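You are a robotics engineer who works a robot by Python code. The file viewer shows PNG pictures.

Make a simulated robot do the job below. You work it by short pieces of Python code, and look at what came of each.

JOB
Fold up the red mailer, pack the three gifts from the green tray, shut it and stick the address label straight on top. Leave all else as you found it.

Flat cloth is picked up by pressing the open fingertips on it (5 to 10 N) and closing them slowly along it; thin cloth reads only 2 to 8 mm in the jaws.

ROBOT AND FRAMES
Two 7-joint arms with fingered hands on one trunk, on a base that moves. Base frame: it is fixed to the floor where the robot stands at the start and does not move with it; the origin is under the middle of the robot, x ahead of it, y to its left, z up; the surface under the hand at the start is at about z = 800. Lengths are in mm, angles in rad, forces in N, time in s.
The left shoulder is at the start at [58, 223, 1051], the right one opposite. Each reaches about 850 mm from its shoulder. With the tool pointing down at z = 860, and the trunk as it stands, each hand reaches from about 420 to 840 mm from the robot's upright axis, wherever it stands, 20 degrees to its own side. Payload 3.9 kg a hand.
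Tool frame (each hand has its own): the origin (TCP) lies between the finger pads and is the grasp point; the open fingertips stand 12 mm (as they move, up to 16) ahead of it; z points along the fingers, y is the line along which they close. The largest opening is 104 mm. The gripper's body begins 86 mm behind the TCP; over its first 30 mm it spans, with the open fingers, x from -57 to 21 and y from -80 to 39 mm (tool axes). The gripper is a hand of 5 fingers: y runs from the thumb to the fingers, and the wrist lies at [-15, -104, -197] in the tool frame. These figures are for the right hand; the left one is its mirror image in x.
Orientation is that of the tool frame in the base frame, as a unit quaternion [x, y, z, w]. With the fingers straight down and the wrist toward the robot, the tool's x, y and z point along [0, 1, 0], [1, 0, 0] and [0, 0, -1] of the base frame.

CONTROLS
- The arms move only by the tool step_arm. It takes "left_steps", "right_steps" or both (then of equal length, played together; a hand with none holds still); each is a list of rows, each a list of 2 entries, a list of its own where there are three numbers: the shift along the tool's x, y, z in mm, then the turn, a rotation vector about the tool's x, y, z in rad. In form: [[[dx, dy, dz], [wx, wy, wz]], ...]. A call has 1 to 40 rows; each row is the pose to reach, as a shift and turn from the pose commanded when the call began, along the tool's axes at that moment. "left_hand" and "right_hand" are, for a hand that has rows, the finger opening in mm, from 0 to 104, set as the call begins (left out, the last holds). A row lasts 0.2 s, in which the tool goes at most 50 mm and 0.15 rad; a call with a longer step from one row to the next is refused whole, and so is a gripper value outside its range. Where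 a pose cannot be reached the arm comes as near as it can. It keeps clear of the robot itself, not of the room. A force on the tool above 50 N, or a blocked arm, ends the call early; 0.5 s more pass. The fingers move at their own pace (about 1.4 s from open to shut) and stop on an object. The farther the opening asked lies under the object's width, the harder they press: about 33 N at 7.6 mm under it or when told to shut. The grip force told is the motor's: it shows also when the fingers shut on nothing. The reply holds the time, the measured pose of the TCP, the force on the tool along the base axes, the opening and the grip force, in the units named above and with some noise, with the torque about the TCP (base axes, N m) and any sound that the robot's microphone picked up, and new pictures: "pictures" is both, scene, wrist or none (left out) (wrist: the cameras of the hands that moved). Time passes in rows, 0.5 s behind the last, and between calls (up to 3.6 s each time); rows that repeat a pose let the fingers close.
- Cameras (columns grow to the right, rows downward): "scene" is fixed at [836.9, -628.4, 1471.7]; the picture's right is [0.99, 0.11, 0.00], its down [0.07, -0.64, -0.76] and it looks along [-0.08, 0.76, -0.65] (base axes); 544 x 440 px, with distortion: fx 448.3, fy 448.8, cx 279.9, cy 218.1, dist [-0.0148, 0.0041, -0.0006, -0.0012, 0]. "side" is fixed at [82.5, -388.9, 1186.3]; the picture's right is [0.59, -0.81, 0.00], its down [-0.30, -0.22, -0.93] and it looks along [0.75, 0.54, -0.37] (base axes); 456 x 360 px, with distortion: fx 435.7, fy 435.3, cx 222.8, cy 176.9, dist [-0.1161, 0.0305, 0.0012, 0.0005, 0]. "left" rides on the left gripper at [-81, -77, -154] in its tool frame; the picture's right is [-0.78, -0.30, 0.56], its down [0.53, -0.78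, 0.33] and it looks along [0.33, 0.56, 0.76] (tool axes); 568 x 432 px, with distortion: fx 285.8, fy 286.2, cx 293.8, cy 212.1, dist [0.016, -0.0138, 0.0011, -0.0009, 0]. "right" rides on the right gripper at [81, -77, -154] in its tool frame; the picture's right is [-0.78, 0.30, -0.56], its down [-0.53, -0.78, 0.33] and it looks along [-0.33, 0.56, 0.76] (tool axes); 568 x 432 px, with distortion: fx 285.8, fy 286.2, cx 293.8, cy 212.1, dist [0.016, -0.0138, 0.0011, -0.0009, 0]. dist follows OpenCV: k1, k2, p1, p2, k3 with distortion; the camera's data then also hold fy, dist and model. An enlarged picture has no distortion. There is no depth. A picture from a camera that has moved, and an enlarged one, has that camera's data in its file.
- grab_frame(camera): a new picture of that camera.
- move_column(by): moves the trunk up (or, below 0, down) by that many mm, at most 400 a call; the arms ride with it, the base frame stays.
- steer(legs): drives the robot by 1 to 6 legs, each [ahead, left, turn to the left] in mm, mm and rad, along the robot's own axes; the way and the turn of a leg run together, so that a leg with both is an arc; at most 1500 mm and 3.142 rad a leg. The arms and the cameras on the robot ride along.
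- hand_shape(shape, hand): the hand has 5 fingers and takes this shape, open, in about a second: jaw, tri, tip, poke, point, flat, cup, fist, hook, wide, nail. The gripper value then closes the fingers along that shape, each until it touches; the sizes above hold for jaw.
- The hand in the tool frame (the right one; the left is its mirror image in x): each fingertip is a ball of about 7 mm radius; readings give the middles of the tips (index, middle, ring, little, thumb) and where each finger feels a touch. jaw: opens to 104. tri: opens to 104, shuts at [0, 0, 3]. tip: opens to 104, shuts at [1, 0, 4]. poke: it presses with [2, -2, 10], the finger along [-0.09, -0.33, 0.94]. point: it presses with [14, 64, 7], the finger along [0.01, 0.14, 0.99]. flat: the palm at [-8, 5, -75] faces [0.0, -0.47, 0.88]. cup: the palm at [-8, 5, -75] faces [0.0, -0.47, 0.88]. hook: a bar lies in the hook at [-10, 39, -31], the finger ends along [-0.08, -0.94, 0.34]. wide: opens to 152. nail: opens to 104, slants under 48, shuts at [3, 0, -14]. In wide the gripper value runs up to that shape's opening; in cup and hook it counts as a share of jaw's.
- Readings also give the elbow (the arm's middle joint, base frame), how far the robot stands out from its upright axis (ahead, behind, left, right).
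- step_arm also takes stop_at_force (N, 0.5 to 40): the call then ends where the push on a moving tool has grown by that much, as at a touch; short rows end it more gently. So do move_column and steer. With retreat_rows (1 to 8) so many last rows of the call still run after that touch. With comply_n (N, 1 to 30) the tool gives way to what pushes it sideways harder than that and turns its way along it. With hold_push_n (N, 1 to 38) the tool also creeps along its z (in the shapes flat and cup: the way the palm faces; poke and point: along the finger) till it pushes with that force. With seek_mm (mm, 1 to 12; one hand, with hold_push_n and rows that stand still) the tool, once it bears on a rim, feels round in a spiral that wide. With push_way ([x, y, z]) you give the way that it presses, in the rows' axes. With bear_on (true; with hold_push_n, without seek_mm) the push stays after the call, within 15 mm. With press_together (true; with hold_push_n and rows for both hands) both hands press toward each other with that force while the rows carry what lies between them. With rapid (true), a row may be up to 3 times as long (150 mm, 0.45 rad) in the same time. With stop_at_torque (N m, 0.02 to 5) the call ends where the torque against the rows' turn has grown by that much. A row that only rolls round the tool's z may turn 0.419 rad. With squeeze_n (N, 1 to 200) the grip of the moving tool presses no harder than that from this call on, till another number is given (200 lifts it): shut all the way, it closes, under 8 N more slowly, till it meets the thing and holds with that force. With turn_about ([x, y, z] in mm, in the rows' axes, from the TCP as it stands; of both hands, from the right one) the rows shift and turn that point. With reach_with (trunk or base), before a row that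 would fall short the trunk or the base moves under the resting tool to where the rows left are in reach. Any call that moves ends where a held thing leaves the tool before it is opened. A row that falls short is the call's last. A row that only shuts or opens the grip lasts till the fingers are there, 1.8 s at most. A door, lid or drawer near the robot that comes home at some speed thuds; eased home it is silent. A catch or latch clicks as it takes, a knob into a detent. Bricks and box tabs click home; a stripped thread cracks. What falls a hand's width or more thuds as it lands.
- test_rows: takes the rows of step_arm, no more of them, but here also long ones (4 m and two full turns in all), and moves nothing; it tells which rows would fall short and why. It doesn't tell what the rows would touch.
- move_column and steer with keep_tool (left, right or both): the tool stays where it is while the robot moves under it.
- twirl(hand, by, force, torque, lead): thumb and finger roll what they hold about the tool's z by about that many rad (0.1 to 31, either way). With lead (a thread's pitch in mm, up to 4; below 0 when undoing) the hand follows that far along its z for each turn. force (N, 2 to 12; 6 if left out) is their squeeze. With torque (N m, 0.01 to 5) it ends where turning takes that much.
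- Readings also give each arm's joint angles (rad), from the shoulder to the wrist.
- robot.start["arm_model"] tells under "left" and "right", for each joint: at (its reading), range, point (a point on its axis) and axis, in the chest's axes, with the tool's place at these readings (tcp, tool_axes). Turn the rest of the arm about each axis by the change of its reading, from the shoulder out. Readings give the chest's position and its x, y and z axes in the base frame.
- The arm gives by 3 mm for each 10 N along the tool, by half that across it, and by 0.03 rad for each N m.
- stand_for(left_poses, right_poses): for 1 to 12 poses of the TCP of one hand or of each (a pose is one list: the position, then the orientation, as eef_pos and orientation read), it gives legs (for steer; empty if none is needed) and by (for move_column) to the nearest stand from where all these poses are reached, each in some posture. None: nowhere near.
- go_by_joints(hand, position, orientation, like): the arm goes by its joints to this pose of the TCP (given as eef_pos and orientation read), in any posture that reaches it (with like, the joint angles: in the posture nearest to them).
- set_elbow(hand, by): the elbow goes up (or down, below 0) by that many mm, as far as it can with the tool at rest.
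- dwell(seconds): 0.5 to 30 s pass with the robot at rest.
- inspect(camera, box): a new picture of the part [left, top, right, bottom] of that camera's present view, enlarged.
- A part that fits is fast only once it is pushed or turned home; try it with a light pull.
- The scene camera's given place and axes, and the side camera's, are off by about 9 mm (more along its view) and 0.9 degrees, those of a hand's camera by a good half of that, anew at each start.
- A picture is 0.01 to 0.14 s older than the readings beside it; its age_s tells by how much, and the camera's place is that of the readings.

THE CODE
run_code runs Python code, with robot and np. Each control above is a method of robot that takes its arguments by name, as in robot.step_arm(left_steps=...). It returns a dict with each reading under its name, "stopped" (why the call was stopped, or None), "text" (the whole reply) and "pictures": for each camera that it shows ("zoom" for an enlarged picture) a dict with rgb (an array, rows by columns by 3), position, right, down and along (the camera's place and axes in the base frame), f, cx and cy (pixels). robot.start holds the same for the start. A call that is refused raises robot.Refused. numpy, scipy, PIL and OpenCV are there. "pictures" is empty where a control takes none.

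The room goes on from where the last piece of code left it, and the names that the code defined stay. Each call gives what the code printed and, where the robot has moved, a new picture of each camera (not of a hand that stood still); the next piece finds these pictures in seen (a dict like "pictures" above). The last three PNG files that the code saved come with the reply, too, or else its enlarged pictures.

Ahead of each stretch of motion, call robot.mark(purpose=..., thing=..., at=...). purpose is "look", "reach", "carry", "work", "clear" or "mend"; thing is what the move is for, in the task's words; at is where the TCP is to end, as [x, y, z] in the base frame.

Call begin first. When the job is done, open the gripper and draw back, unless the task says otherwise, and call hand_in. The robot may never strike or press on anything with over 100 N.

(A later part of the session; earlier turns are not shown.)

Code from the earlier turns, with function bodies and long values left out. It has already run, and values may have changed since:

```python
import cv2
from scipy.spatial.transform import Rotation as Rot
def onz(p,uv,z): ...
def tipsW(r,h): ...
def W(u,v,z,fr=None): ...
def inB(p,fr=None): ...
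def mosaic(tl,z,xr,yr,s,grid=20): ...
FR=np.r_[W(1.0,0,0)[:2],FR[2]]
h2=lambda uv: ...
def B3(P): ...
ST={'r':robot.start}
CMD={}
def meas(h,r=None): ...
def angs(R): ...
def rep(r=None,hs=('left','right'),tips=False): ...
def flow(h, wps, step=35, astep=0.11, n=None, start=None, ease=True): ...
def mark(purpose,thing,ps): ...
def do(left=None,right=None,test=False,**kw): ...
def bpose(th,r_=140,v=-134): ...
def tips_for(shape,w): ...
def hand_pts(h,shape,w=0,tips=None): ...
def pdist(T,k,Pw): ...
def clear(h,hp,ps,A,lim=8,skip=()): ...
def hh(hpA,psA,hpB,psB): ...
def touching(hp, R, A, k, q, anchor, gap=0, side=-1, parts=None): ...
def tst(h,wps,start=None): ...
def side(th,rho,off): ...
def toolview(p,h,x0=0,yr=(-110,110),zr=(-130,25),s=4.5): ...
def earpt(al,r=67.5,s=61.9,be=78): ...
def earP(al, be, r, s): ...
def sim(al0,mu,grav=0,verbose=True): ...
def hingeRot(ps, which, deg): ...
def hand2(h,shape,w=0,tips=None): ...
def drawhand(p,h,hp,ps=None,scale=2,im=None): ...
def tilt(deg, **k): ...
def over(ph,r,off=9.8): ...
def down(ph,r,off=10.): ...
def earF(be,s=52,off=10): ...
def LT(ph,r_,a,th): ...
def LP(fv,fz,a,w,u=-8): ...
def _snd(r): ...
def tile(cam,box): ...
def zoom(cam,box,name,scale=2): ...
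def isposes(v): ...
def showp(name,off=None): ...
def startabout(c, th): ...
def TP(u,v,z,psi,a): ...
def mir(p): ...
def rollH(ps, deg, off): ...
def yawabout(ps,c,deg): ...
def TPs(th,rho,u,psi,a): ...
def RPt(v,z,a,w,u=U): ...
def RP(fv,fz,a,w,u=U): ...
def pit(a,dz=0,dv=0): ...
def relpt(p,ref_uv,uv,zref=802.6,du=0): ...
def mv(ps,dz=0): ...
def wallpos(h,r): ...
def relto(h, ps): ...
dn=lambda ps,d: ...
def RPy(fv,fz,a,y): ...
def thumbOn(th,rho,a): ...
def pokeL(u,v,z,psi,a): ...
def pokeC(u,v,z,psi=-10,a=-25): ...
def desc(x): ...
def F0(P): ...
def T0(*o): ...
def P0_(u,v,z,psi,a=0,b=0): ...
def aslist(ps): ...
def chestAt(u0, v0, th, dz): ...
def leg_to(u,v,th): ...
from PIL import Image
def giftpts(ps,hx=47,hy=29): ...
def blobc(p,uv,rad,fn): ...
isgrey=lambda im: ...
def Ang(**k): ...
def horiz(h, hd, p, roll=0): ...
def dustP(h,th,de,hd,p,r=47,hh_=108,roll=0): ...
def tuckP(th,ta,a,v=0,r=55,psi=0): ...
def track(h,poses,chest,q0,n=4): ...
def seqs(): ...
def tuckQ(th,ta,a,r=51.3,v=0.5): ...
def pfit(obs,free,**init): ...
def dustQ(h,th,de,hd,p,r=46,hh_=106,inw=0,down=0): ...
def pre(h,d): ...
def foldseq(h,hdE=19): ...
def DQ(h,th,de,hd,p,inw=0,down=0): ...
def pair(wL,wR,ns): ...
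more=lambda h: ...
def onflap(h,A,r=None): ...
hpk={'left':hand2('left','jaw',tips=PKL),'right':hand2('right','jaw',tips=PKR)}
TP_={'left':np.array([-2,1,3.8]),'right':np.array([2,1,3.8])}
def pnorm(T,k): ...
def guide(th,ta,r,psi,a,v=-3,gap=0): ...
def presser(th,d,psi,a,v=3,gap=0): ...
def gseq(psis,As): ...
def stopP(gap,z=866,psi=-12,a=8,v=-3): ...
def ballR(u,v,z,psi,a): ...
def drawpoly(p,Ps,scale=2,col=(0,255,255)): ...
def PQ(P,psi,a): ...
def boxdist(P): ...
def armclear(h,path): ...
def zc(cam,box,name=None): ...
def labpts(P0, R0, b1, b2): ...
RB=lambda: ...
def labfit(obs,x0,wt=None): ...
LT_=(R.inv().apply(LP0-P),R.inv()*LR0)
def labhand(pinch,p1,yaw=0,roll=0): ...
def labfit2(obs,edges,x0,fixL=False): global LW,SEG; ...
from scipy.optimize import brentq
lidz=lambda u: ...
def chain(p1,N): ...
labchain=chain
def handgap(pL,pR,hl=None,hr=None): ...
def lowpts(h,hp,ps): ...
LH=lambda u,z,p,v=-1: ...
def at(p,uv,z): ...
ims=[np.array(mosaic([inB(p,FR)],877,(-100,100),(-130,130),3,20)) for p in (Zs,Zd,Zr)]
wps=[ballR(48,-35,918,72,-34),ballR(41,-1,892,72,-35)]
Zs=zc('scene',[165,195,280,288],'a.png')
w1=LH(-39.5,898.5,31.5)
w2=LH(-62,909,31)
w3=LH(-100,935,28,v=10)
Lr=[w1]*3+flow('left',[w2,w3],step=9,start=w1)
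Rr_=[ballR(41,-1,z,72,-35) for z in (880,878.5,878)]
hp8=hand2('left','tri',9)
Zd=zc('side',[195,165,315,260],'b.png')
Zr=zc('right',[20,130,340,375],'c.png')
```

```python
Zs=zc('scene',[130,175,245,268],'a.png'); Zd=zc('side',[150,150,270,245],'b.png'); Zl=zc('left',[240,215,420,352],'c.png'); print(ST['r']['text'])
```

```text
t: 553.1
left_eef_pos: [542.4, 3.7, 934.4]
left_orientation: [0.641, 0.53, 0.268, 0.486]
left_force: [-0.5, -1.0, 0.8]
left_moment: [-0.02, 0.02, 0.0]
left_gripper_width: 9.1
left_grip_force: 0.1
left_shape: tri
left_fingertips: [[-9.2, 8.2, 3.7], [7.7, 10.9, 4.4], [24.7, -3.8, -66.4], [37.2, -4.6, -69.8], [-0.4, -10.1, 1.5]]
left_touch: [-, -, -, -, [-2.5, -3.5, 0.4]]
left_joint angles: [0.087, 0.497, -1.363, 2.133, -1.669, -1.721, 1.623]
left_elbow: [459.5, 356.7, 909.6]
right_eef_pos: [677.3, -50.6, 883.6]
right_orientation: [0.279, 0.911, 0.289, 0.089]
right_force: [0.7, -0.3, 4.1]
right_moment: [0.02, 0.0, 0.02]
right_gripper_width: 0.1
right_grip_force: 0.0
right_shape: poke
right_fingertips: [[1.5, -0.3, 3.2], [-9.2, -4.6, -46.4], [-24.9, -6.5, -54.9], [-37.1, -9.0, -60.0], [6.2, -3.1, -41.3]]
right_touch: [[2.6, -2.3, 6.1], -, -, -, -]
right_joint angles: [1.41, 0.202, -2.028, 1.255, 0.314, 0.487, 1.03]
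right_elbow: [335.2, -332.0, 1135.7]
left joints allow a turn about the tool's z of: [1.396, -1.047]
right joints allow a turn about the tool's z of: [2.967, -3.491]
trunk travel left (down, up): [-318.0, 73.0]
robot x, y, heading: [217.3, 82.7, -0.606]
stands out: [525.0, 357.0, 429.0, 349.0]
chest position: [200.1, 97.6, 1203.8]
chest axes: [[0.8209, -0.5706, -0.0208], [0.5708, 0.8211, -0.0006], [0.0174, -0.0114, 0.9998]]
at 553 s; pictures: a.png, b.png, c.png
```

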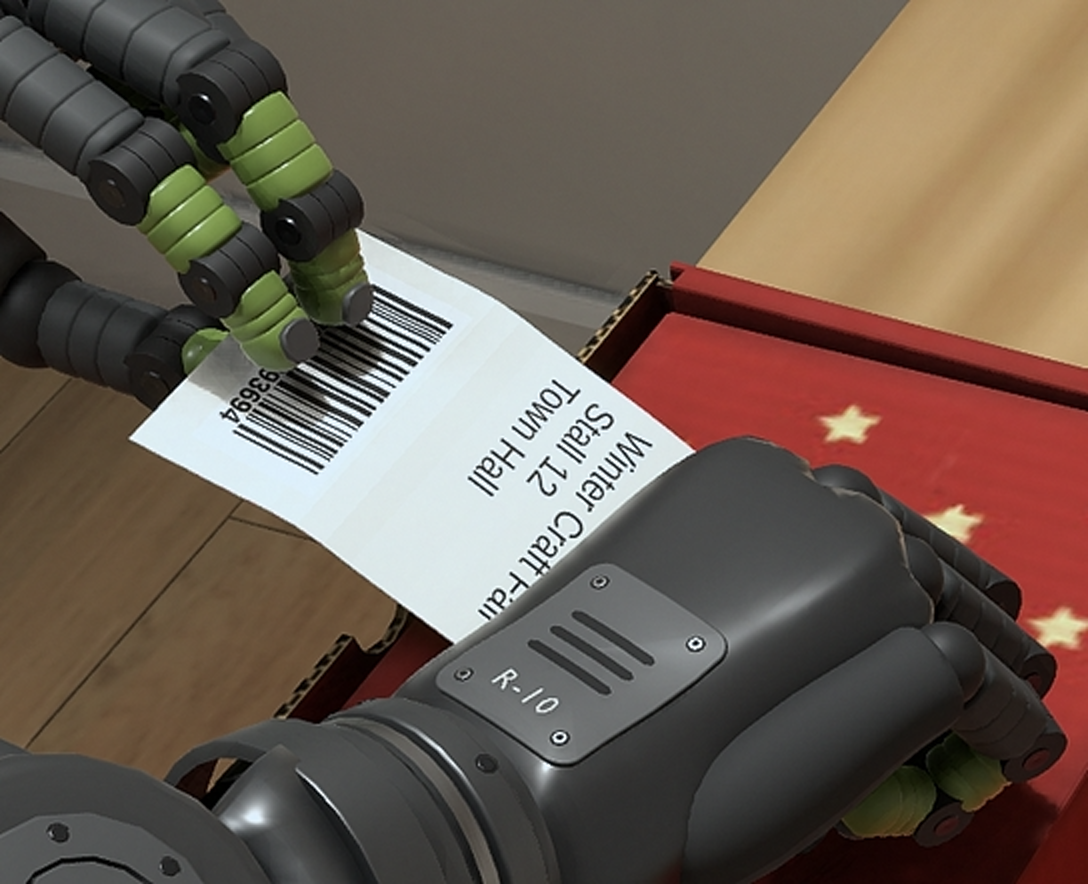

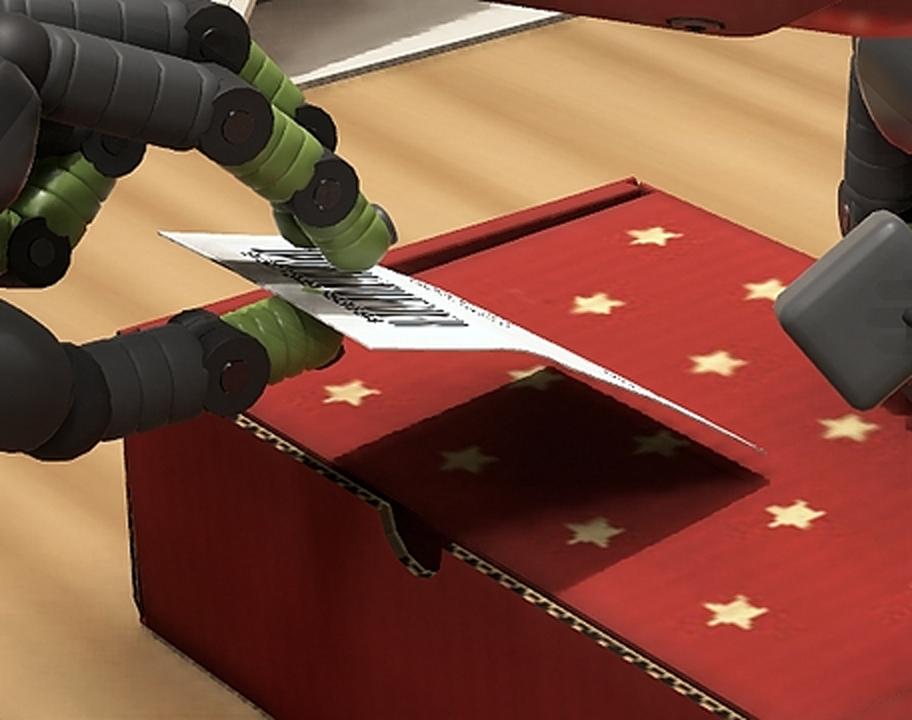

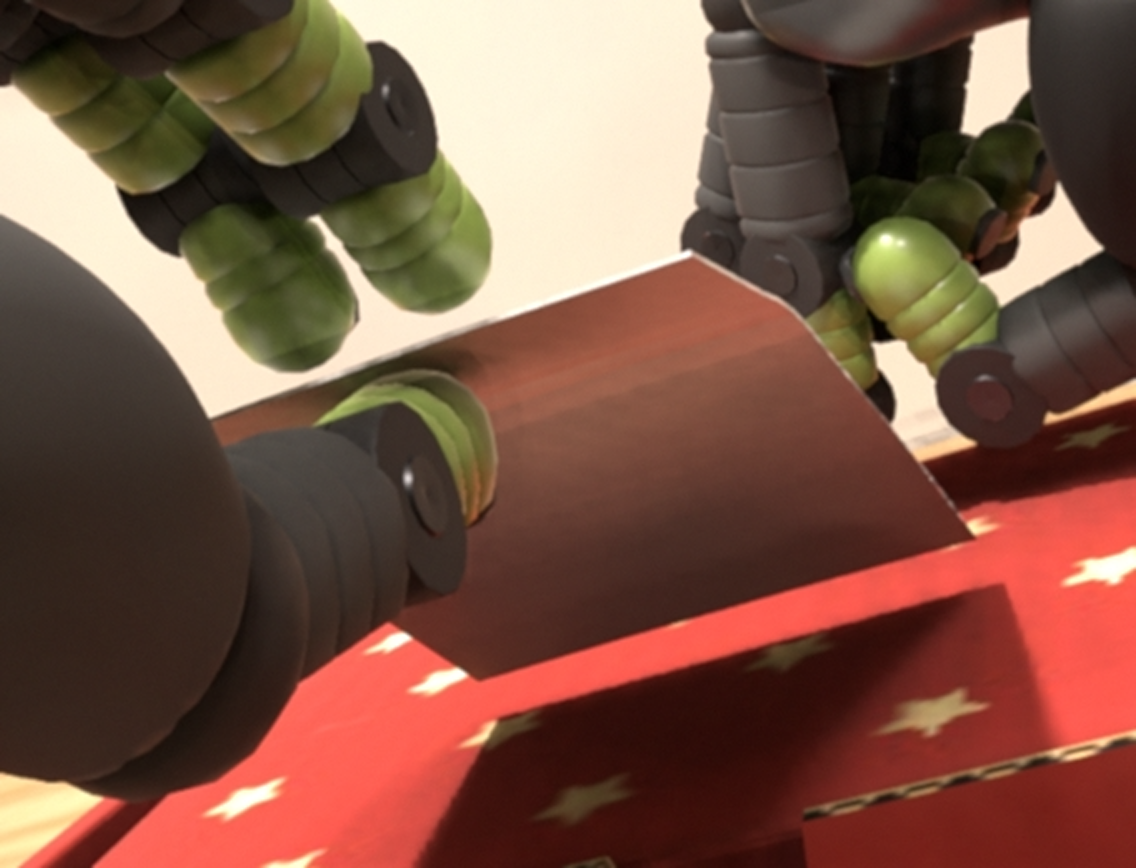

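```python
ob=[(Zs,(129,439),0,0),(Zd,(159,233),0,1),(Zd,(372,349),0,0),(Zd,(766,452),3,0),(Zl,(692,252),0,0),(Zl,(975,538),3,0),(Zl,(480,680),3,1),(Zr,(675,499),3,0),(Zr,(638,200),3,1)]
ed=[(Zs,(215,483),0,0),(Zs,(390,596),1,0),(Zs,(430,265),0,1),(Zs,(600,376),1,1),(Zd,(450,350),0,0),(Zd,(600,382),1,0),(Zd,(700,424),2,0),(Zl,(740,278),0,0),(Zl,(850,372),1,0),(Zl,(940,492),2,0),(Zr,(400,140),1,0),(Zr,(600,395),2,0)]
x,L=labfit2(ob,ed,[-108,8,934,0,15,0,15,3,38,38],fixL=True); print(np.round(B3(L.reshape(-1,3)),1))
ims=[]
for nm,p in (('a',Zs),('b',Zd),('c',Zl)):
    poly=[L[k,0] for k in range(4)]+[L[k,1] for k in (3,2,1,0)]
    ims.append(drawpoly(p,poly))
Image.fromarray(np.hstack([cv2.resize(i,(640,500),interpolation=cv2.INTER_AREA) for i in ims])).save('a.png')
Rl=RB()*Rot.from_euler('ZYX',x[3:6],degrees=True); th=tipsW(ST['r'],'left')[4]
print('thumb in label frame',np.round(Rl.inv().apply(th-W(*x[:3])),1), 'hand-implied', np.round((RB().inv()*meas('left',ST['r'])[1]*LT_[1]).as_euler('ZYX',degrees=True),1))
print('back-left corner now',at(Zd,(642,182),877.4), 'lid front-left',at(Zs,(672,313),873))
zoom('scene',[325,25,440,195],'b.png')
```

```text
fit [-1.125e+02  1.110e+01  9.348e+02 -5.000e-01  1.670e+01  1.000e-01
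  1.700e+01  3.000e-01  3.790e+01  3.810e+01] rms 0.95
[[-112.8  -27.   934.7]
 [-112.1   49.3  934.9]
 [ -76.5  -27.3  923.8]
 [ -75.7   48.9  924. ]
 [ -45.   -27.6  902.8]
 [ -44.2   48.6  903. ]
 [ -13.5  -27.9  881.6]
 [ -12.7   48.4  881.8]]
thumb in label frame [10.4 -1.3 -7.4] hand-implied [ 0.4 28.2 -2.2]
back-left corner now [ 74.82229723 118.65897719 877.4       ] lid front-left [-74.02441683 111.06846615 873.        ]
at 553 s; pictures: a.png, b.png
```

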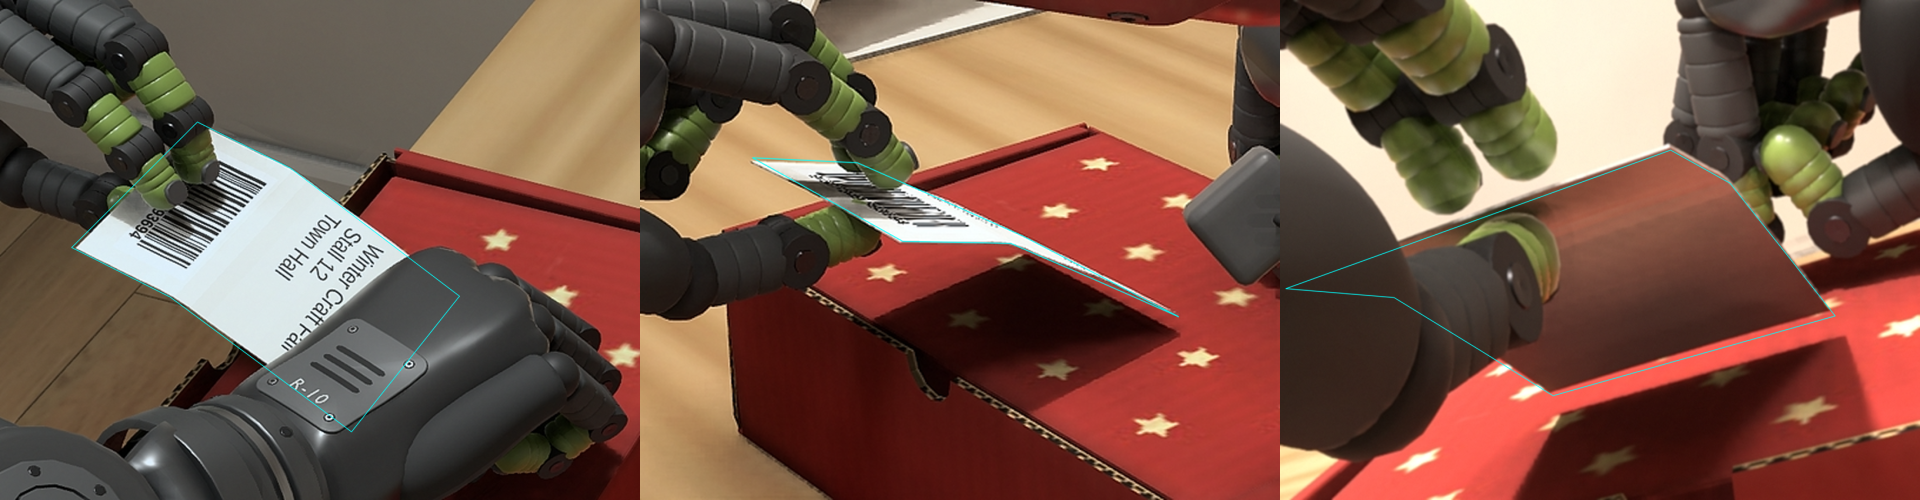

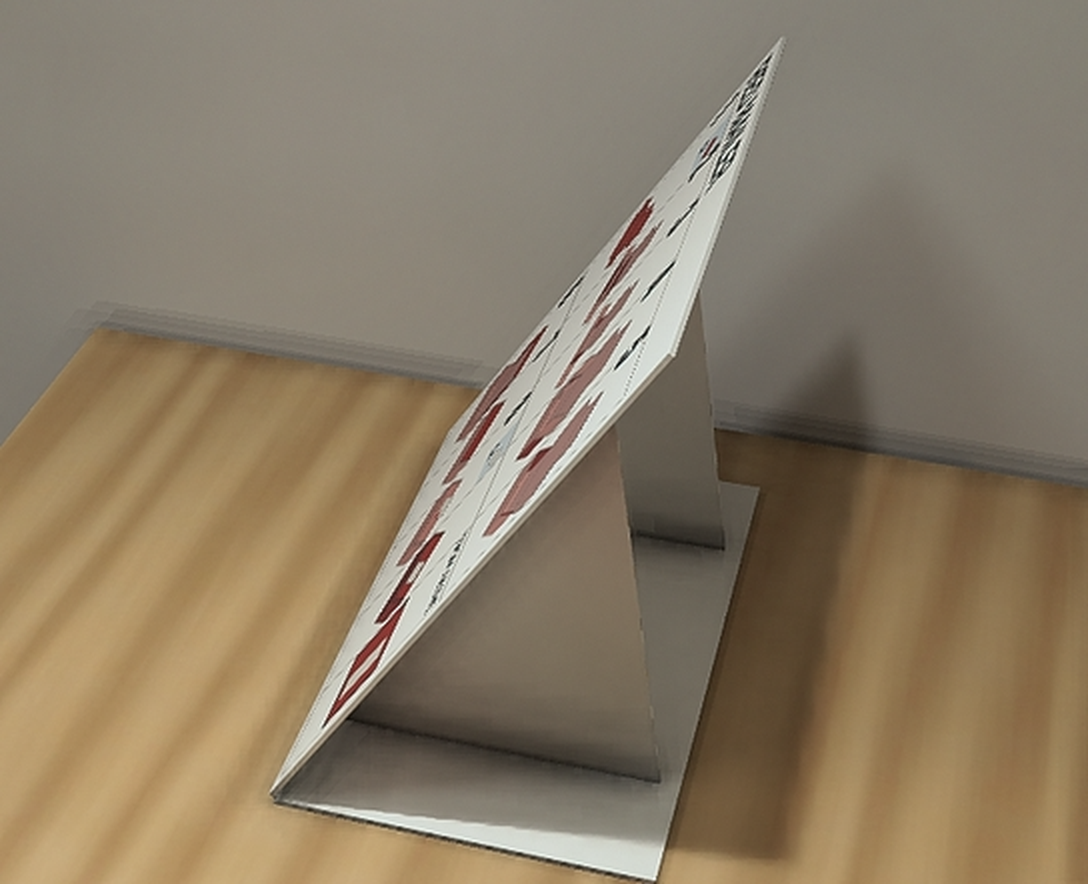

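```python
cP,cR=CMD['left']; Cp=W(*x[:3])+Rl.apply([10.4,0,0])
LT2=(cR.inv().apply(Cp-cP),cR.inv()*Rl)
def LH2(u,z,p,v=2.7,yaw=0,roll=0):
    R=RB()*Rot.from_euler('ZYX',[yaw,p,roll],degrees=True)*LT2[1].inv(); return (W(u,v,z)-R.apply(LT2[0]),R)
def lch(p1,N,l0=27.6):
    du,dz,b=labchain(p1,N); a=np.radians(p1); return du+(l0-24)*np.cos(a),dz+(l0-24)*np.sin(a),b
for z,p1 in ((927,17),(921,19),(914,22),(907,25),(900,28),(895,31),(891.5,33)):
    try: N=brentq(lambda N: z-lch(p1,N)[1][-1]-877.2,-.4,6)
    except Exception as e: print(z,e); continue
    du,dz,b=lch(p1,N); print(z,p1,'N',round(N,2),'u',round(57-du[-1],1),'z',np.round(z-dz,1),np.round(b,1))
print(np.round(B3(Cp),1))
hp9=hand2('left','tri',tips=ST['r']['left_fingertips'])
T=LH2(-42,892,33); print(angs(T[1]),lowpts('left',hp9,T),[handgap(T,ballR(u,2,882,72,-35),hl=hp9) for u in (40,20,8,0)])
for psi,a in ((72,-35),(85,-35),(95,-35),(85,-45)):
    pr=ballR(4,2,880,psi,a); print(psi,a,handgap(T,pr,hl=hp9),lowpts('right',hpk['right'],pr))
    try: print(do(left=flow('left',[LH2(-33,935,17),T]),right=flow('right',[ballR(45,-10,925,72,-35),pr]),test=True))
    except Exception as e: print(e)
```

```text
927 17 N -0.03 u -32.9 z [918.9 899.1 877.2] [14.5  3.6]
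921 19 N 0.46 u -36.7 z [912.  894.7 877.2] [8.1 0.3]
914 22 N 0.98 u -39.8 z [903.7 889.3 877.2] [ 0.3 -3.8]
907 25 N 1.44 u -41.6 z [895.3 883.8 877.2] [-7.3 -7.8]
900 28 N 1.88 u -42.3 z [887.  878.3 877.2] [-14.7 -11.6]
895 31 N 2.26 u -41.9 z [880.8 874.1 877.2] [-20.9 -14.7]
891.5 33 N 2.52 u -41.3 z [876.5 871.3 877.2] [-25.2 -16.7]
[-102.5   11.   931.8]
[ 13.6 -49.7 -15.1] {'index': 20.7, 'middle': 19.4, 'thumb': 6.0} [(np.float64(45.7), np.str_('index'), np.str_('thumb')), (np.float64(28.4), np.str_('index'), np.str_('thumb')), (np.float64(18.4), np.str_('index'), np.str_('thumb')), (np.float64(11.3), np.str_('middle'), np.str_('index'))]
72 -35 (np.float64(14.8), np.str_('middle'), np.str_('index')) {'index': -2.4, 'middle': 19.3, 'ring': 22.8}
7 rows: every row is in reach
left fingertips at the last pose, as now bent (base frame): [[605.0, -32.0, 901.0], [611.0, -15.0, 900.0], [554.0, 22.0, 929.0], [554.0, 34.0, 928.0], [594.0, -23.0, 886.0]]
right fingertips at the last pose, as now bent (base frame): [[641.0, -35.0, 880.0], [633.0, -67.0, 918.0], [642.0, -82.0, 923.0], [649.0, -93.0, 927.0], [623.0, -55.0, 914.0]]
{'stopped': None, 'text': 'every row is in reach\nleft fingertips at the last pose, as now bent (base frame): [[605.0, -32.0, 901.0], [611.0, -15.0, 900.0], [554.0, 22.0, 929.0], [554.0, 34.0, 928.0], [594.0, -23.0, 886.0]]\nright fingertips at the last pose, as now bent (base frame): [[641.0, -35.0, 880.0], [633.0, -67.0, 918.0], [642.0, -82.0, 923.0], [649.0, -93.0, 927.0], [623.0, -55.0, 914.0]]', 'every row is in reach': '', 'left fingertips at the last pose, as now bent (base frame)': [[605.0, -32.0, 901.0], [611.0, -15.0, 900.0], [554.0, 22.0, 929.0], [554.0, 34.0, 928.0], [594.0, -23.0, 886.0]], 'right fingertips at the last pose, as now bent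 (base frame)': [[641.0, -35.0, 880.0], [633.0, -67.0, 918.0], [642.0, -82.0, 923.0], [649.0, -93.0, 927.0], [623.0, -55.0, 914.0]], 'pictures': {}}
85 -35 (np.float64(14.5), np.str_('middle'), np.str_('index')) {'index': -2.4, 'middle': 19.2, 'ring': 22.5}
7 rows: every row is in reach
left fingertips at the last pose, as now bent (base frame): [[605.0, -32.0, 901.0], [611.0, -15.0, 900.0], [554.0, 22.0, 929.0], [554.0, 34.0, 928.0], [594.0, -23.0, 886.0]]
right fingertips at the last pose, as now bent (base frame): [[642.0, -35.0, 880.0], [640.0, -69.0, 918.0], [653.0, -81.0, 923.0], [662.0, -90.0, 927.0], [628.0, -59.0, 914.0]]
{'stopped': None, 'text': 'every row is in reach\nleft fingertips at the last pose, as now bent (base frame): [[605.0, -32.0, 901.0], [611.0, -15.0, 900.0], [554.0, 22.0, 929.0], [554.0, 34.0, 928.0], [594.0, -23.0, 886.0]]\nright fingertips at the last pose, as now bent (base frame): [[642.0, -35.0, 880.0], [640.0, -69.0, 918.0], [653.0, -81.0, 923.0], [662.0, -90.0, 927.0], [628.0, -59.0, 914.0]]', 'every row is in reach': '', 'left fingertips at the last pose, as now bent (base frame)': [[605.0, -32.0, 901.0], [611.0, -15.0, 900.0], [554.0, 22.0, 929.0], [554.0, 34.0, 928.0], [594.0, -23.0, 886.0]], 'right fingertips at the last pose, as now bent (base frame)': [[642.0, -35.0, 880.0], [640.0, -69.0, 918.0], [653.0, -81.0, 923.0], [662.0, -90.0, 927.0], [628.0, -59.0, 914.0]], 'pictures': {}}
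95 -35 (np.float64(14.4), np.str_('middle'), np.str_('index')) {'index': -2.4, 'middle': 19.1, 'ring': 22.4}
8 rows: every row is in reach
left fingertips at the last pose, as now bent (base frame): [[605.0, -32.0, 901.0], [611.0, -15.0, 900.0], [554.0, 22.0, 929.0], [554.0, 34.0, 928.0], [594.0, -23.0, 886.0]]
right fingertips at the last pose, as now bent (base frame): [[642.0, -35.0, 880.0], [647.0, -68.0, 918.0], [661.0, -78.0, 923.0], [672.0, -86.0, 927.0], [633.0, -61.0, 914.0]]
{'stopped': None, 'text': 'every row is in reach\nleft fingertips at the last pose, as now bent (base frame): [[605.0, -32.0, 901.0], [611.0, -15.0, 900.0], [554.0, 22.0, 929.0], [554.0, 34.0, 928.0], [594.0, -23.0, 886.0]]\nright fingertips at the last pose, as now bent (base frame): [[642.0, -35.0, 880.0], [647.0, -68.0, 918.0], [661.0, -78.0, 923.0], [672.0, -86.0, 927.0], [633.0, -61.0, 914.0]]', 'every row is in reach': '', 'left fingertips at the last pose, as now bent (base frame)': [[605.0, -32.0, 901.0], [611.0, -15.0, 900.0], [554.0, 22.0, 929.0], [554.0, 34.0, 928.0], [594.0, -23.0, 886.0]], 'right fingertips at the last pose, as now bent (base frame)': [[642.0, -35.0, 880.0], [647.0, -68.0, 918.0], [661.0, -78.0, 923.0], [672.0, -86.0, 927.0], [633.0, -61.0, 914.0]], 'pictures': {}}
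85 -45 (np.float64(15.3), np.str_('index'), np.str_('index')) {'heel': 19.2, 'index': -2.6, 'little': 21.8, 'middle': 15.3, 'ring': 16.6, 'thumb': 24.9}
7 rows: every row is in reach
left fingertips at the last pose, as now bent (base frame): [[605.0, -32.0, 901.0], [611.0, -15.0, 900.0], [554.0, 22.0, 929.0], [554.0, 34.0, 928.0], [594.0, -23.0, 886.0]]
right fingertips at the last pose, as now bent (base frame): [[642.0, -35.0, 879.0], [638.0, -74.0, 912.0], [650.0, -87.0, 915.0], [660.0, -97.0, 918.0], [626.0, -64.0, 908.0]]
{'stopped': None, 'text': 'every row is in reach\nleft fingertips at the last pose, as now bent (base frame): [[605.0, -32.0, 901.0], [611.0, -15.0, 900.0], [554.0, 22.0, 929.0], [554.0, 34.0, 928.0], [594.0, -23.0, 886.0]]\nright fingertips at the last pose, as now bent (base frame): [[642.0, -35.0, 879.0], [638.0, -74.0, 912.0], [650.0, -87.0, 915.0], [660.0, -97.0, 918.0], [626.0, -64.0, 908.0]]', 'every row is in reach': '', 'left fingertips at the last pose, as now bent (base frame)': [[605.0, -32.0, 901.0], [611.0, -15.0, 900.0], [554.0, 22.0, 929.0], [554.0, 34.0, 928.0], [594.0, -23.0, 886.0]], 'right fingertips at the last pose, as now bent (base frame)': [[642.0, -35.0, 879.0], [638.0, -74.0, 912.0], [650.0, -87.0, 915.0], [660.0, -97.0, 918.0], [626.0, -64.0, 908.0]], 'pictures': {}}
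at 553 s; pictures: scene, side
```

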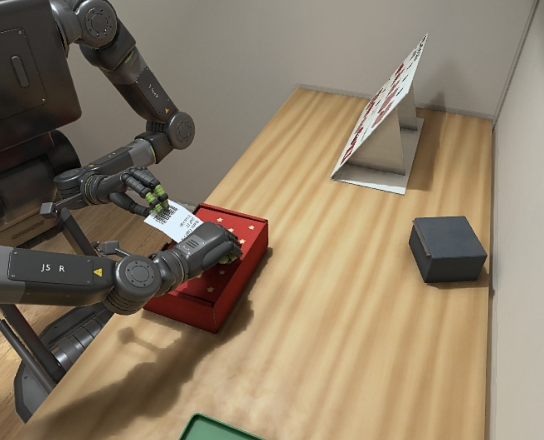

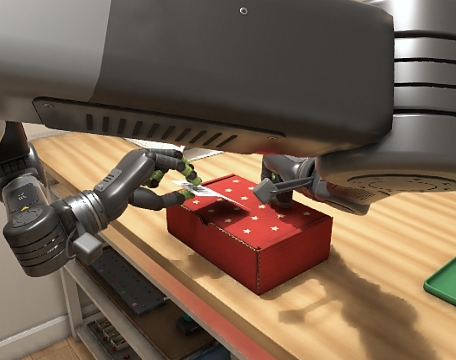

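```python
wl=[LH2(-85,938,17,v=9),LH2(-42,938,17,v=3.5),LH2(-33,928,17),LH2(-36.7,921,19),LH2(-39.8,914,22),LH2(-41.6,907,25),LH2(-42.3,900,28),LH2(-42.3,895,31),LH2(-42.2,891.5,33)]
L1=flow('left',wl[:3],step=12,astep=.05); L2=flow('left',wl[3:],step=6,astep=.04,start=wl[2],ease=False)
R1=flow('right',[ballR(42,-6,900,72,-35),ballR(46,-28,922,72,-35)],step=14)
print(len(L1),len(L2),len(R1))
mark('mend','address label',wl[-1])
do(left=L1+L2,right=R1,quiet=True); rep(tips=True)
Zs=zc('scene',[165,195,280,288],'a.png'); Zd=zc('side',[195,165,315,260],'b.png'); Zr=zc('right',[20,130,340,375],'c.png')
```

```text
9 8 6
l t 557.3 tcp [-40.3   2.5 893.6] ang [ 13.1 -49.9 -14.9] F [ 0.1 -0.3 -0.6] w 9.1 g 0.1 q [0.16, 0.49, -1.2, 2.14, -1.24, -1.63, 1.59]
   tips [[-32.0, -5.7, 899.1], [-30.2, 11.3, 897.9], [-95.0, 31.8, 927.9], [-98.5, 44.3, 927.3], [-45.4, 0.5, 885.0]]
r t 557.3 tcp [ 48.3 -30.6 923.9] ang [ 71.7 -35.    0. ] F [ 0.  -0.4 -1.1] w 0.1 g 0.0 q [1.52, 0.27, -2.05, 1.33, 0.31, 0.52, 1.1]
   tips [[46.8, -27.5, 922.0], [47.5, -62.4, 959.2], [60.4, -73.4, 965.1], [70.4, -82.0, 967.8], [34.2, -53.6, 955.9]]
   > left_touch: [-, -, -, -, [-1.5, -3.2, 1.1]]
   > left joints allow a turn about the tool's z of: [5.411, -1.396]
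   > right joints allow a turn about the tool's z of: [3.665, -3.84]
at 557 s; pictures: scene, right, left, side, a.png, b.png, c.png
```

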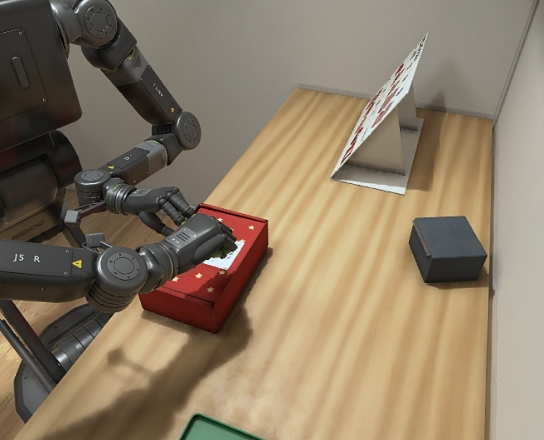

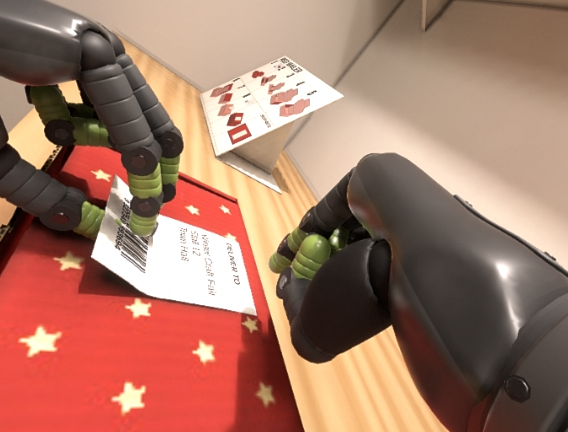

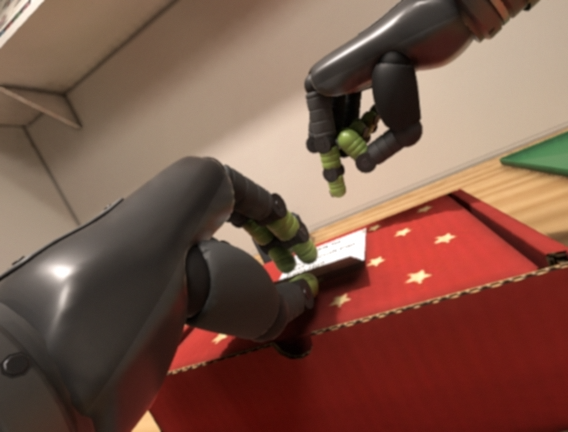

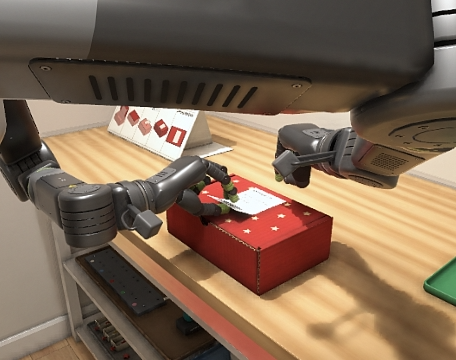

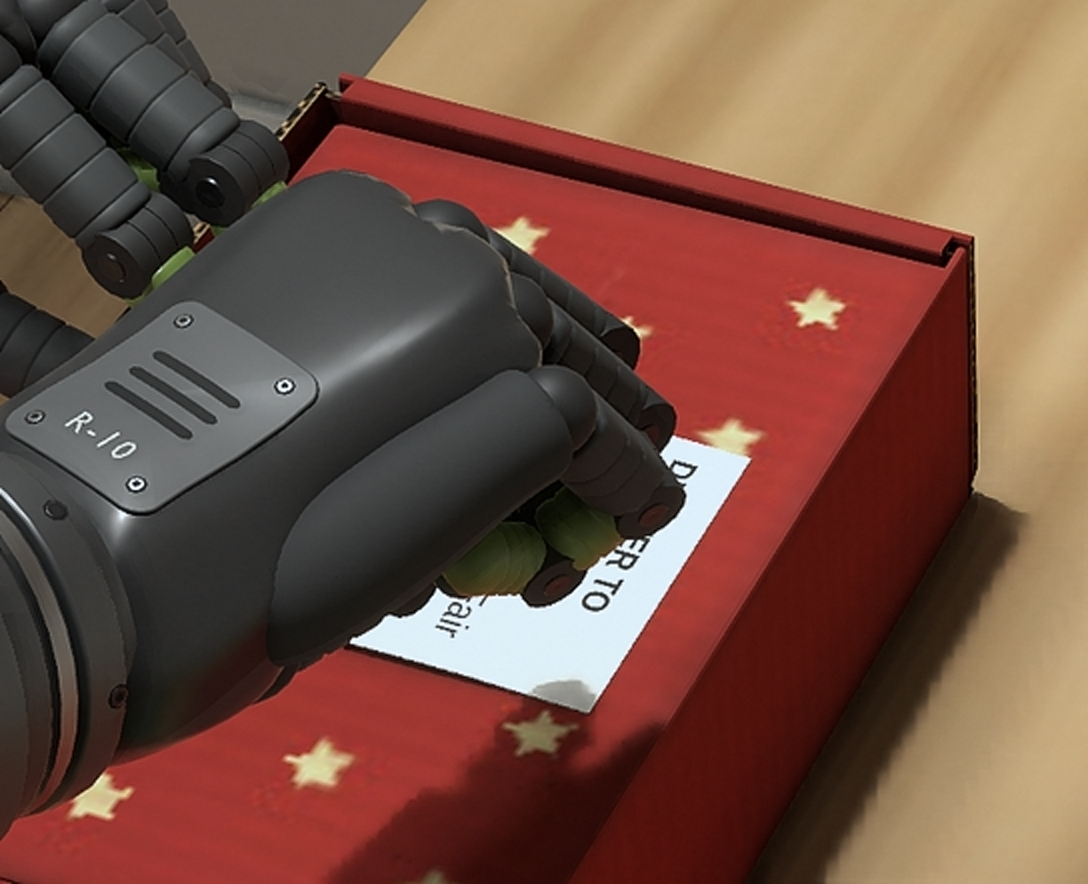

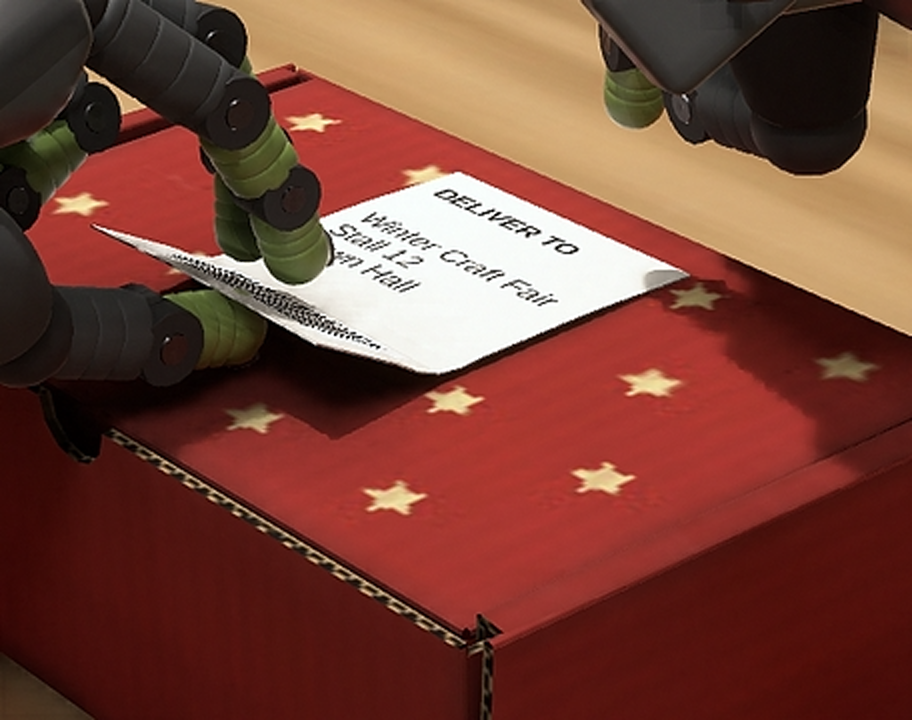

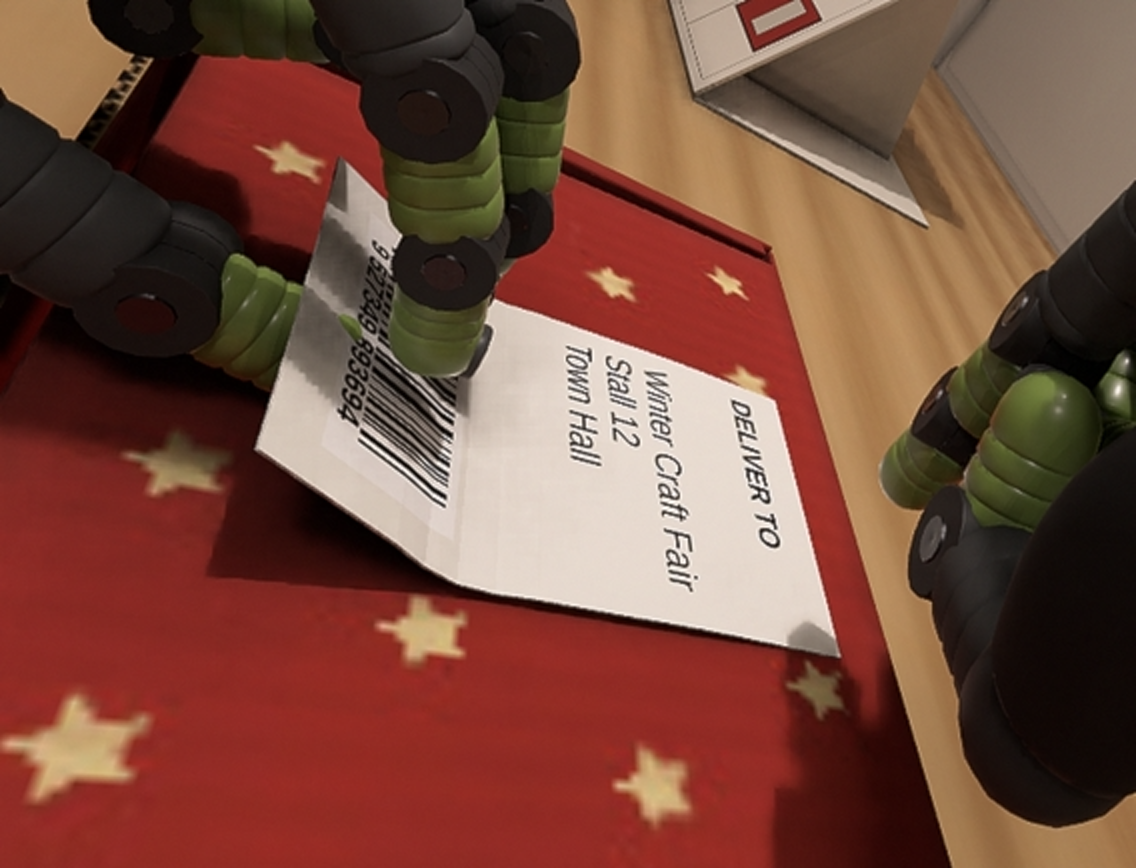

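```python
for nm,p,pts in (('scene',Zs,dict(fr=(591,712),fl=(750,458),bl=(961,252),b2=(574,883),e=(352,644))),('side',Zd,dict(fr=(690,274),fl=(457,172),bl=(304,71),b2=(911,335),e=(445,373))),('right',Zr,dict(fr=(839,655),fl=(776,401),bl=(773,262),b2=(946,866),e=(460,585)))):
    o={k:at(p,v,877.4) for k,v in pts.items()}
    a=lambda P,Q: np.degrees(np.arctan2(-(Q-P)[0],(Q-P)[1]))
    print(nm,{k:np.round(v[:2],1).tolist() for k,v in o.items()},'label',round(a(o['fr'],o['fl']),1),'back',round(a(o['b2'],o['bl']),1),'side edge',round(a(o['e'],o['fr'])+90,1))
```

```text
scene {'fr': [60.5, -34.2], 'fl': [59.6, 41.4], 'bl': [75.2, 116.9], 'b2': [76.6, -74.0], 'e': [9.0, -35.0]} label 0.7 back 0.4 side edge 0.9
side {'fr': [61.0, -33.6], 'fl': [60.0, 42.3], 'bl': [74.4, 116.7], 'b2': [75.0, -85.2], 'e': [-14.6, -35.4]} label 0.7 back 0.2 side edge 1.3
right {'fr': [58.7, -34.1], 'fl': [58.8, 40.8], 'bl': [72.1, 111.1], 'b2': [71.6, -75.3], 'e': [-16.1, -35.1]} label -0.1 back -0.1 side edge 0.7
at 557 s; pictures: none, as the robot has not moved
```

```python
p0=ballR(42,3,884,72,-35)
mark('work','address label',p0)
do(right=flow('right',[ballR(43,0,900,72,-35),p0],step=12),quiet=True); rep(hs=('right',),tips=True)
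dn=[float(v) for v in CMD['right'][1].inv().apply([0,0,-1])]
do(right=[p0]*9,hold_push_n=12,push_way=dn,bear_on=True,quiet=True); rep(tips=True)
Zd=zc('side',[195,165,315,260],'b.png'); Zr=zc('right',[20,130,340,375],'c.png')
```

```text
r t 559.1 tcp [ 43.    1.2 887.3] ang [ 71.7 -35.    0. ] F [-0.3 -0.4 -0.7] w 0.1 g 0.0 q [1.42, 0.2, -2.02, 1.27, 0.3, 0.47, 1.05]
   tips [[41.5, 4.3, 885.4], [42.2, -30.5, 922.6], [55.1, -41.6, 928.5], [65.1, -50.1, 931.2], [28.9, -21.8, 919.3]]
   > left_touch: [-, -, -, -, [-1.8, -3.2, 0.9]]
   > right joints allow a turn about the tool's z of: [2.967, -3.491]
l t 561.3 tcp [-40.7   2.1 894.2] ang [ 13.2 -50.2 -15.1] F [ 0.2 -0.2 -0.4] w 9.2 g 0.0 q [0.16, 0.49, -1.2, 2.14, -1.24, -1.63, 1.6]
   tips [[-32.5, -6.1, 899.7], [-30.7, 10.9, 898.6], [-95.6, 31.4, 928.2], [-99.1, 43.9, 927.6], [-46.2, -0.7, 884.7]]
r t 561.3 tcp [4.310e+01 5.000e-01 8.836e+02] ang [ 71.7 -35.5   0.1] F [-0.2 -0.5 11.6] w 0.1 g 0.1 q [1.4, 0.2, -2.02, 1.25, 0.3, 0.48, 1.04]
   tips [[41.3, 3.8, 882.0], [42.3, -31.5, 918.7], [55.2, -42.6, 924.5], [65.2, -51.2, 927.1], [29.0, -22.8, 915.4]]
   > left_mean force: [0.57, 0.29, -0.32]
   > left_touch: [-, -, -, -, [-2.5, -3.7, -0.2]]
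   > right_mean force: [-1.16, -0.83, 10.05]
   > right_still pressing with: 12
   > right_touch: [[2.0, -0.3, 6.6], -, -, -, -]
   > right joints allow a turn about the tool's z of: [2.967, -3.316]
at 561 s; pictures: scene, right, side, b.png, c.png
```

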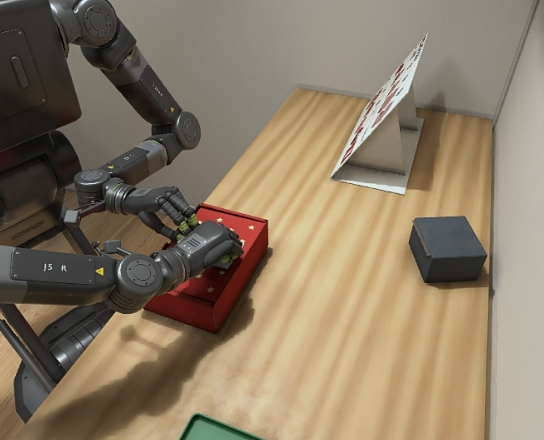

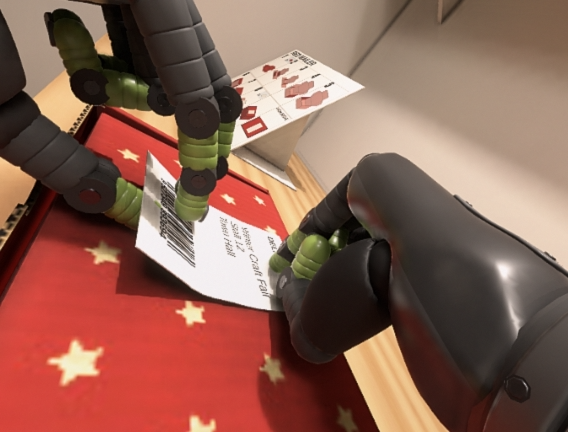

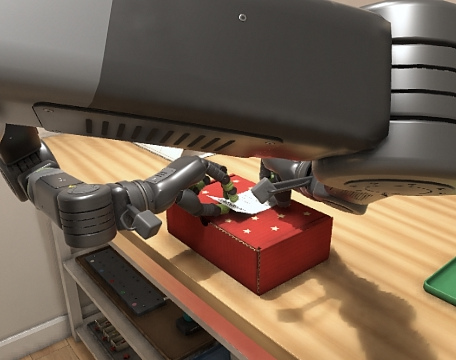

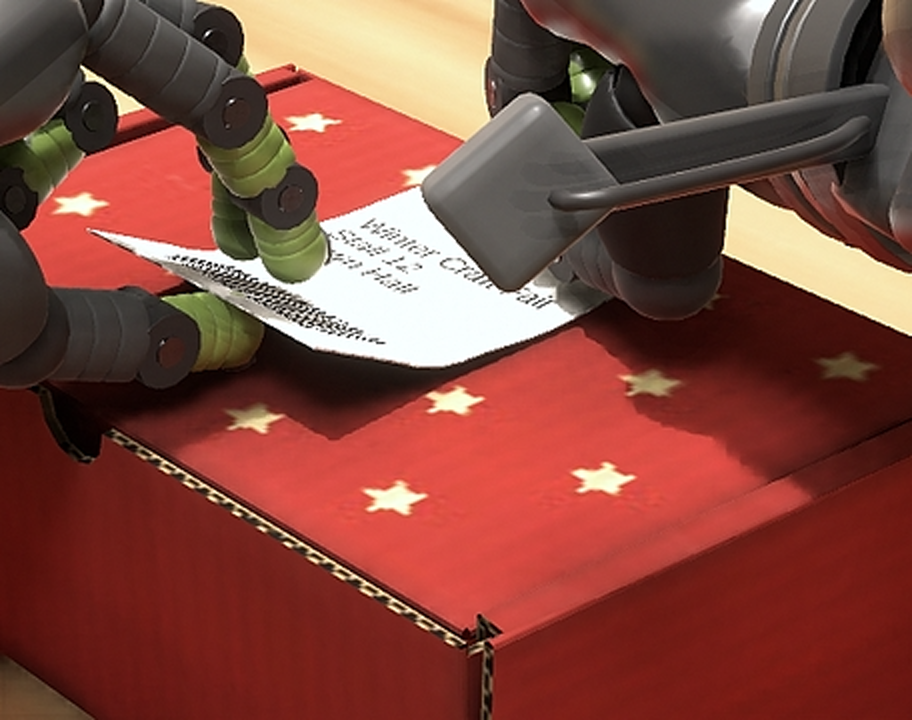

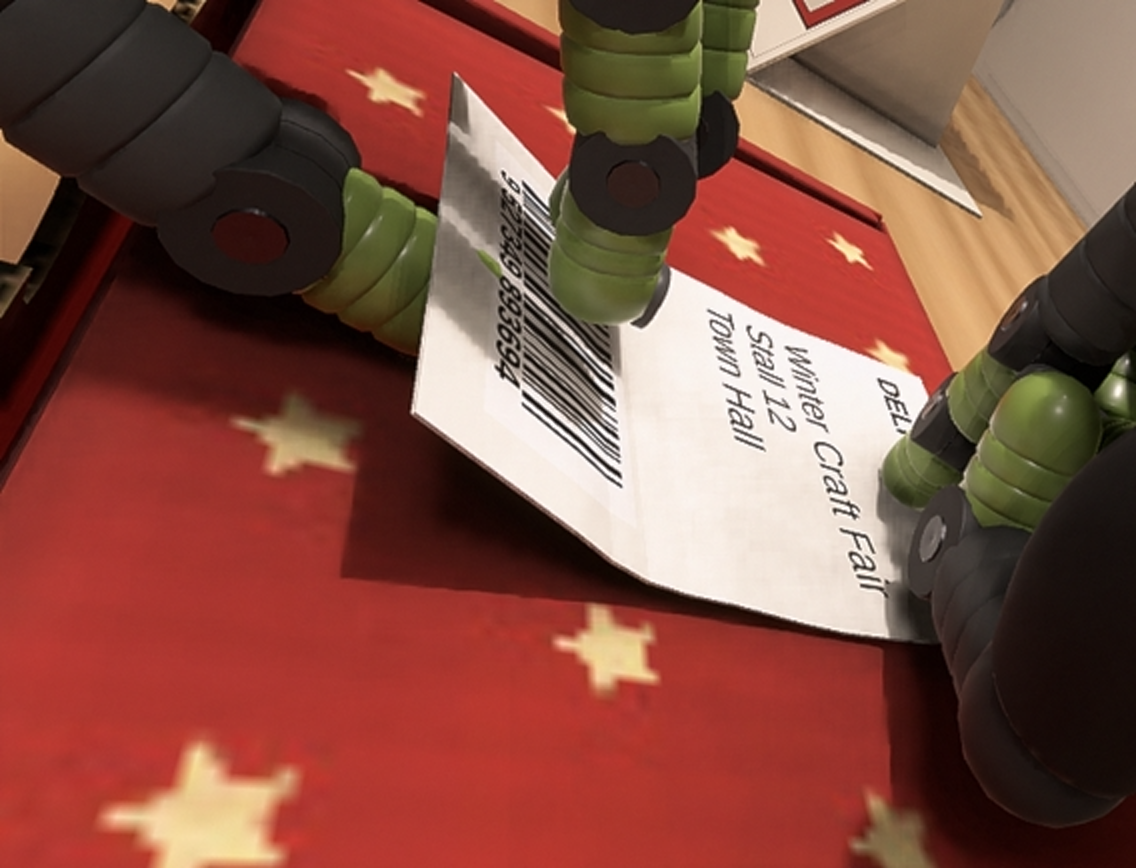

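```python
p1=ballR(6,3,883,72,-35)
mark('work','address label',p1)
do(right=flow('right',[ballR(40,3,889,72,-35),ballR(23,3,893,72,-35),ballR(8,3,889,72,-35),p1],step=9),quiet=True); rep(tips=True)
Zr0=zc('right',[20,130,340,375],'a.png')
dn=[float(v) for v in CMD['right'][1].inv().apply([0,0,-1])]
do(right=[p1]*9,hold_push_n=12,push_way=dn,bear_on=True,quiet=True); rep(tips=True)
Zd=zc('side',[195,165,315,260],'b.png'); Zr=zc('right',[20,130,340,375],'c.png')
```

```text
l t 563.2 tcp [-40.2   1.9 894.2] ang [ 13.  -50.1 -14.9] F [ 0.   0.3 -1.6] w 8.8 g 0.0 q [0.16, 0.49, -1.2, 2.14, -1.24, -1.63, 1.59]
   tips [[-32.0, -6.3, 899.7], [-30.2, 10.7, 898.6], [-95.0, 31.2, 928.4], [-98.5, 43.7, 927.8], [-44.6, 0.6, 885.6]]
r t 563.2 tcp [  7.7  -0.9 884.4] ang [ 71.9 -34.6  -0.2] F [ 0.7 -0.9  8. ] w 0.1 g 0.0 q [1.4, 0.28, -2.0, 1.44, 0.29, 0.37, 1.0]
   tips [[5.3, 1.2, 881.0], [7.0, -32.4, 920.0], [19.9, -43.4, 926.0], [29.9, -51.9, 928.8], [-6.4, -23.7, 916.6]]
   > left_touch: [-, -, -, -, [-0.7, -3.4, 2.3]]
   > right_touch: [[1.7, -3.4, 6.2], -, -, -, -]
   > right joints allow a turn about the tool's z of: [3.491, -3.491]
l t 565.4 tcp [-41.1   1.6 894.5] ang [ 13.  -50.1 -14.9] F [0.  0.2 0.4] w 8.7 g 0.0 q [0.16, 0.49, -1.2, 2.14, -1.24, -1.63, 1.59]
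   tips [[-30.1, -5.7, 902.2], [-31.0, 10.4, 898.9], [-89.0, 30.4, 918.9], [-94.7, 41.8, 921.1], [-46.4, -0.2, 883.4]]
r t 565.4 tcp [  7.   -1.7 882.9] ang [ 72.  -34.8  -0.5] F [ 2.  -2.3 12.4] w 0.1 g 0.1 q [1.4, 0.28, -2.0, 1.44, 0.29, 0.37, 0.99]
   tips [[5.5, 0.5, 880.6], [6.0, -33.3, 918.4], [18.9, -44.3, 924.5], [28.9, -52.8, 927.3], [-7.3, -24.5, 915.0]]
   > left_mean force: [0.06, 0.15, 0.03]
   > right_mean force: [-0.2, -2.82, 11.32]
   > right_still pressing with: 12
   > right_touch: [[1.6, -2.0, 5.9], -, -, -, -]
   > right joints allow a turn about the tool's z of: [2.793, -3.491]
at 565 s; pictures: scene, right, side, a.png, b.png, c.png
```

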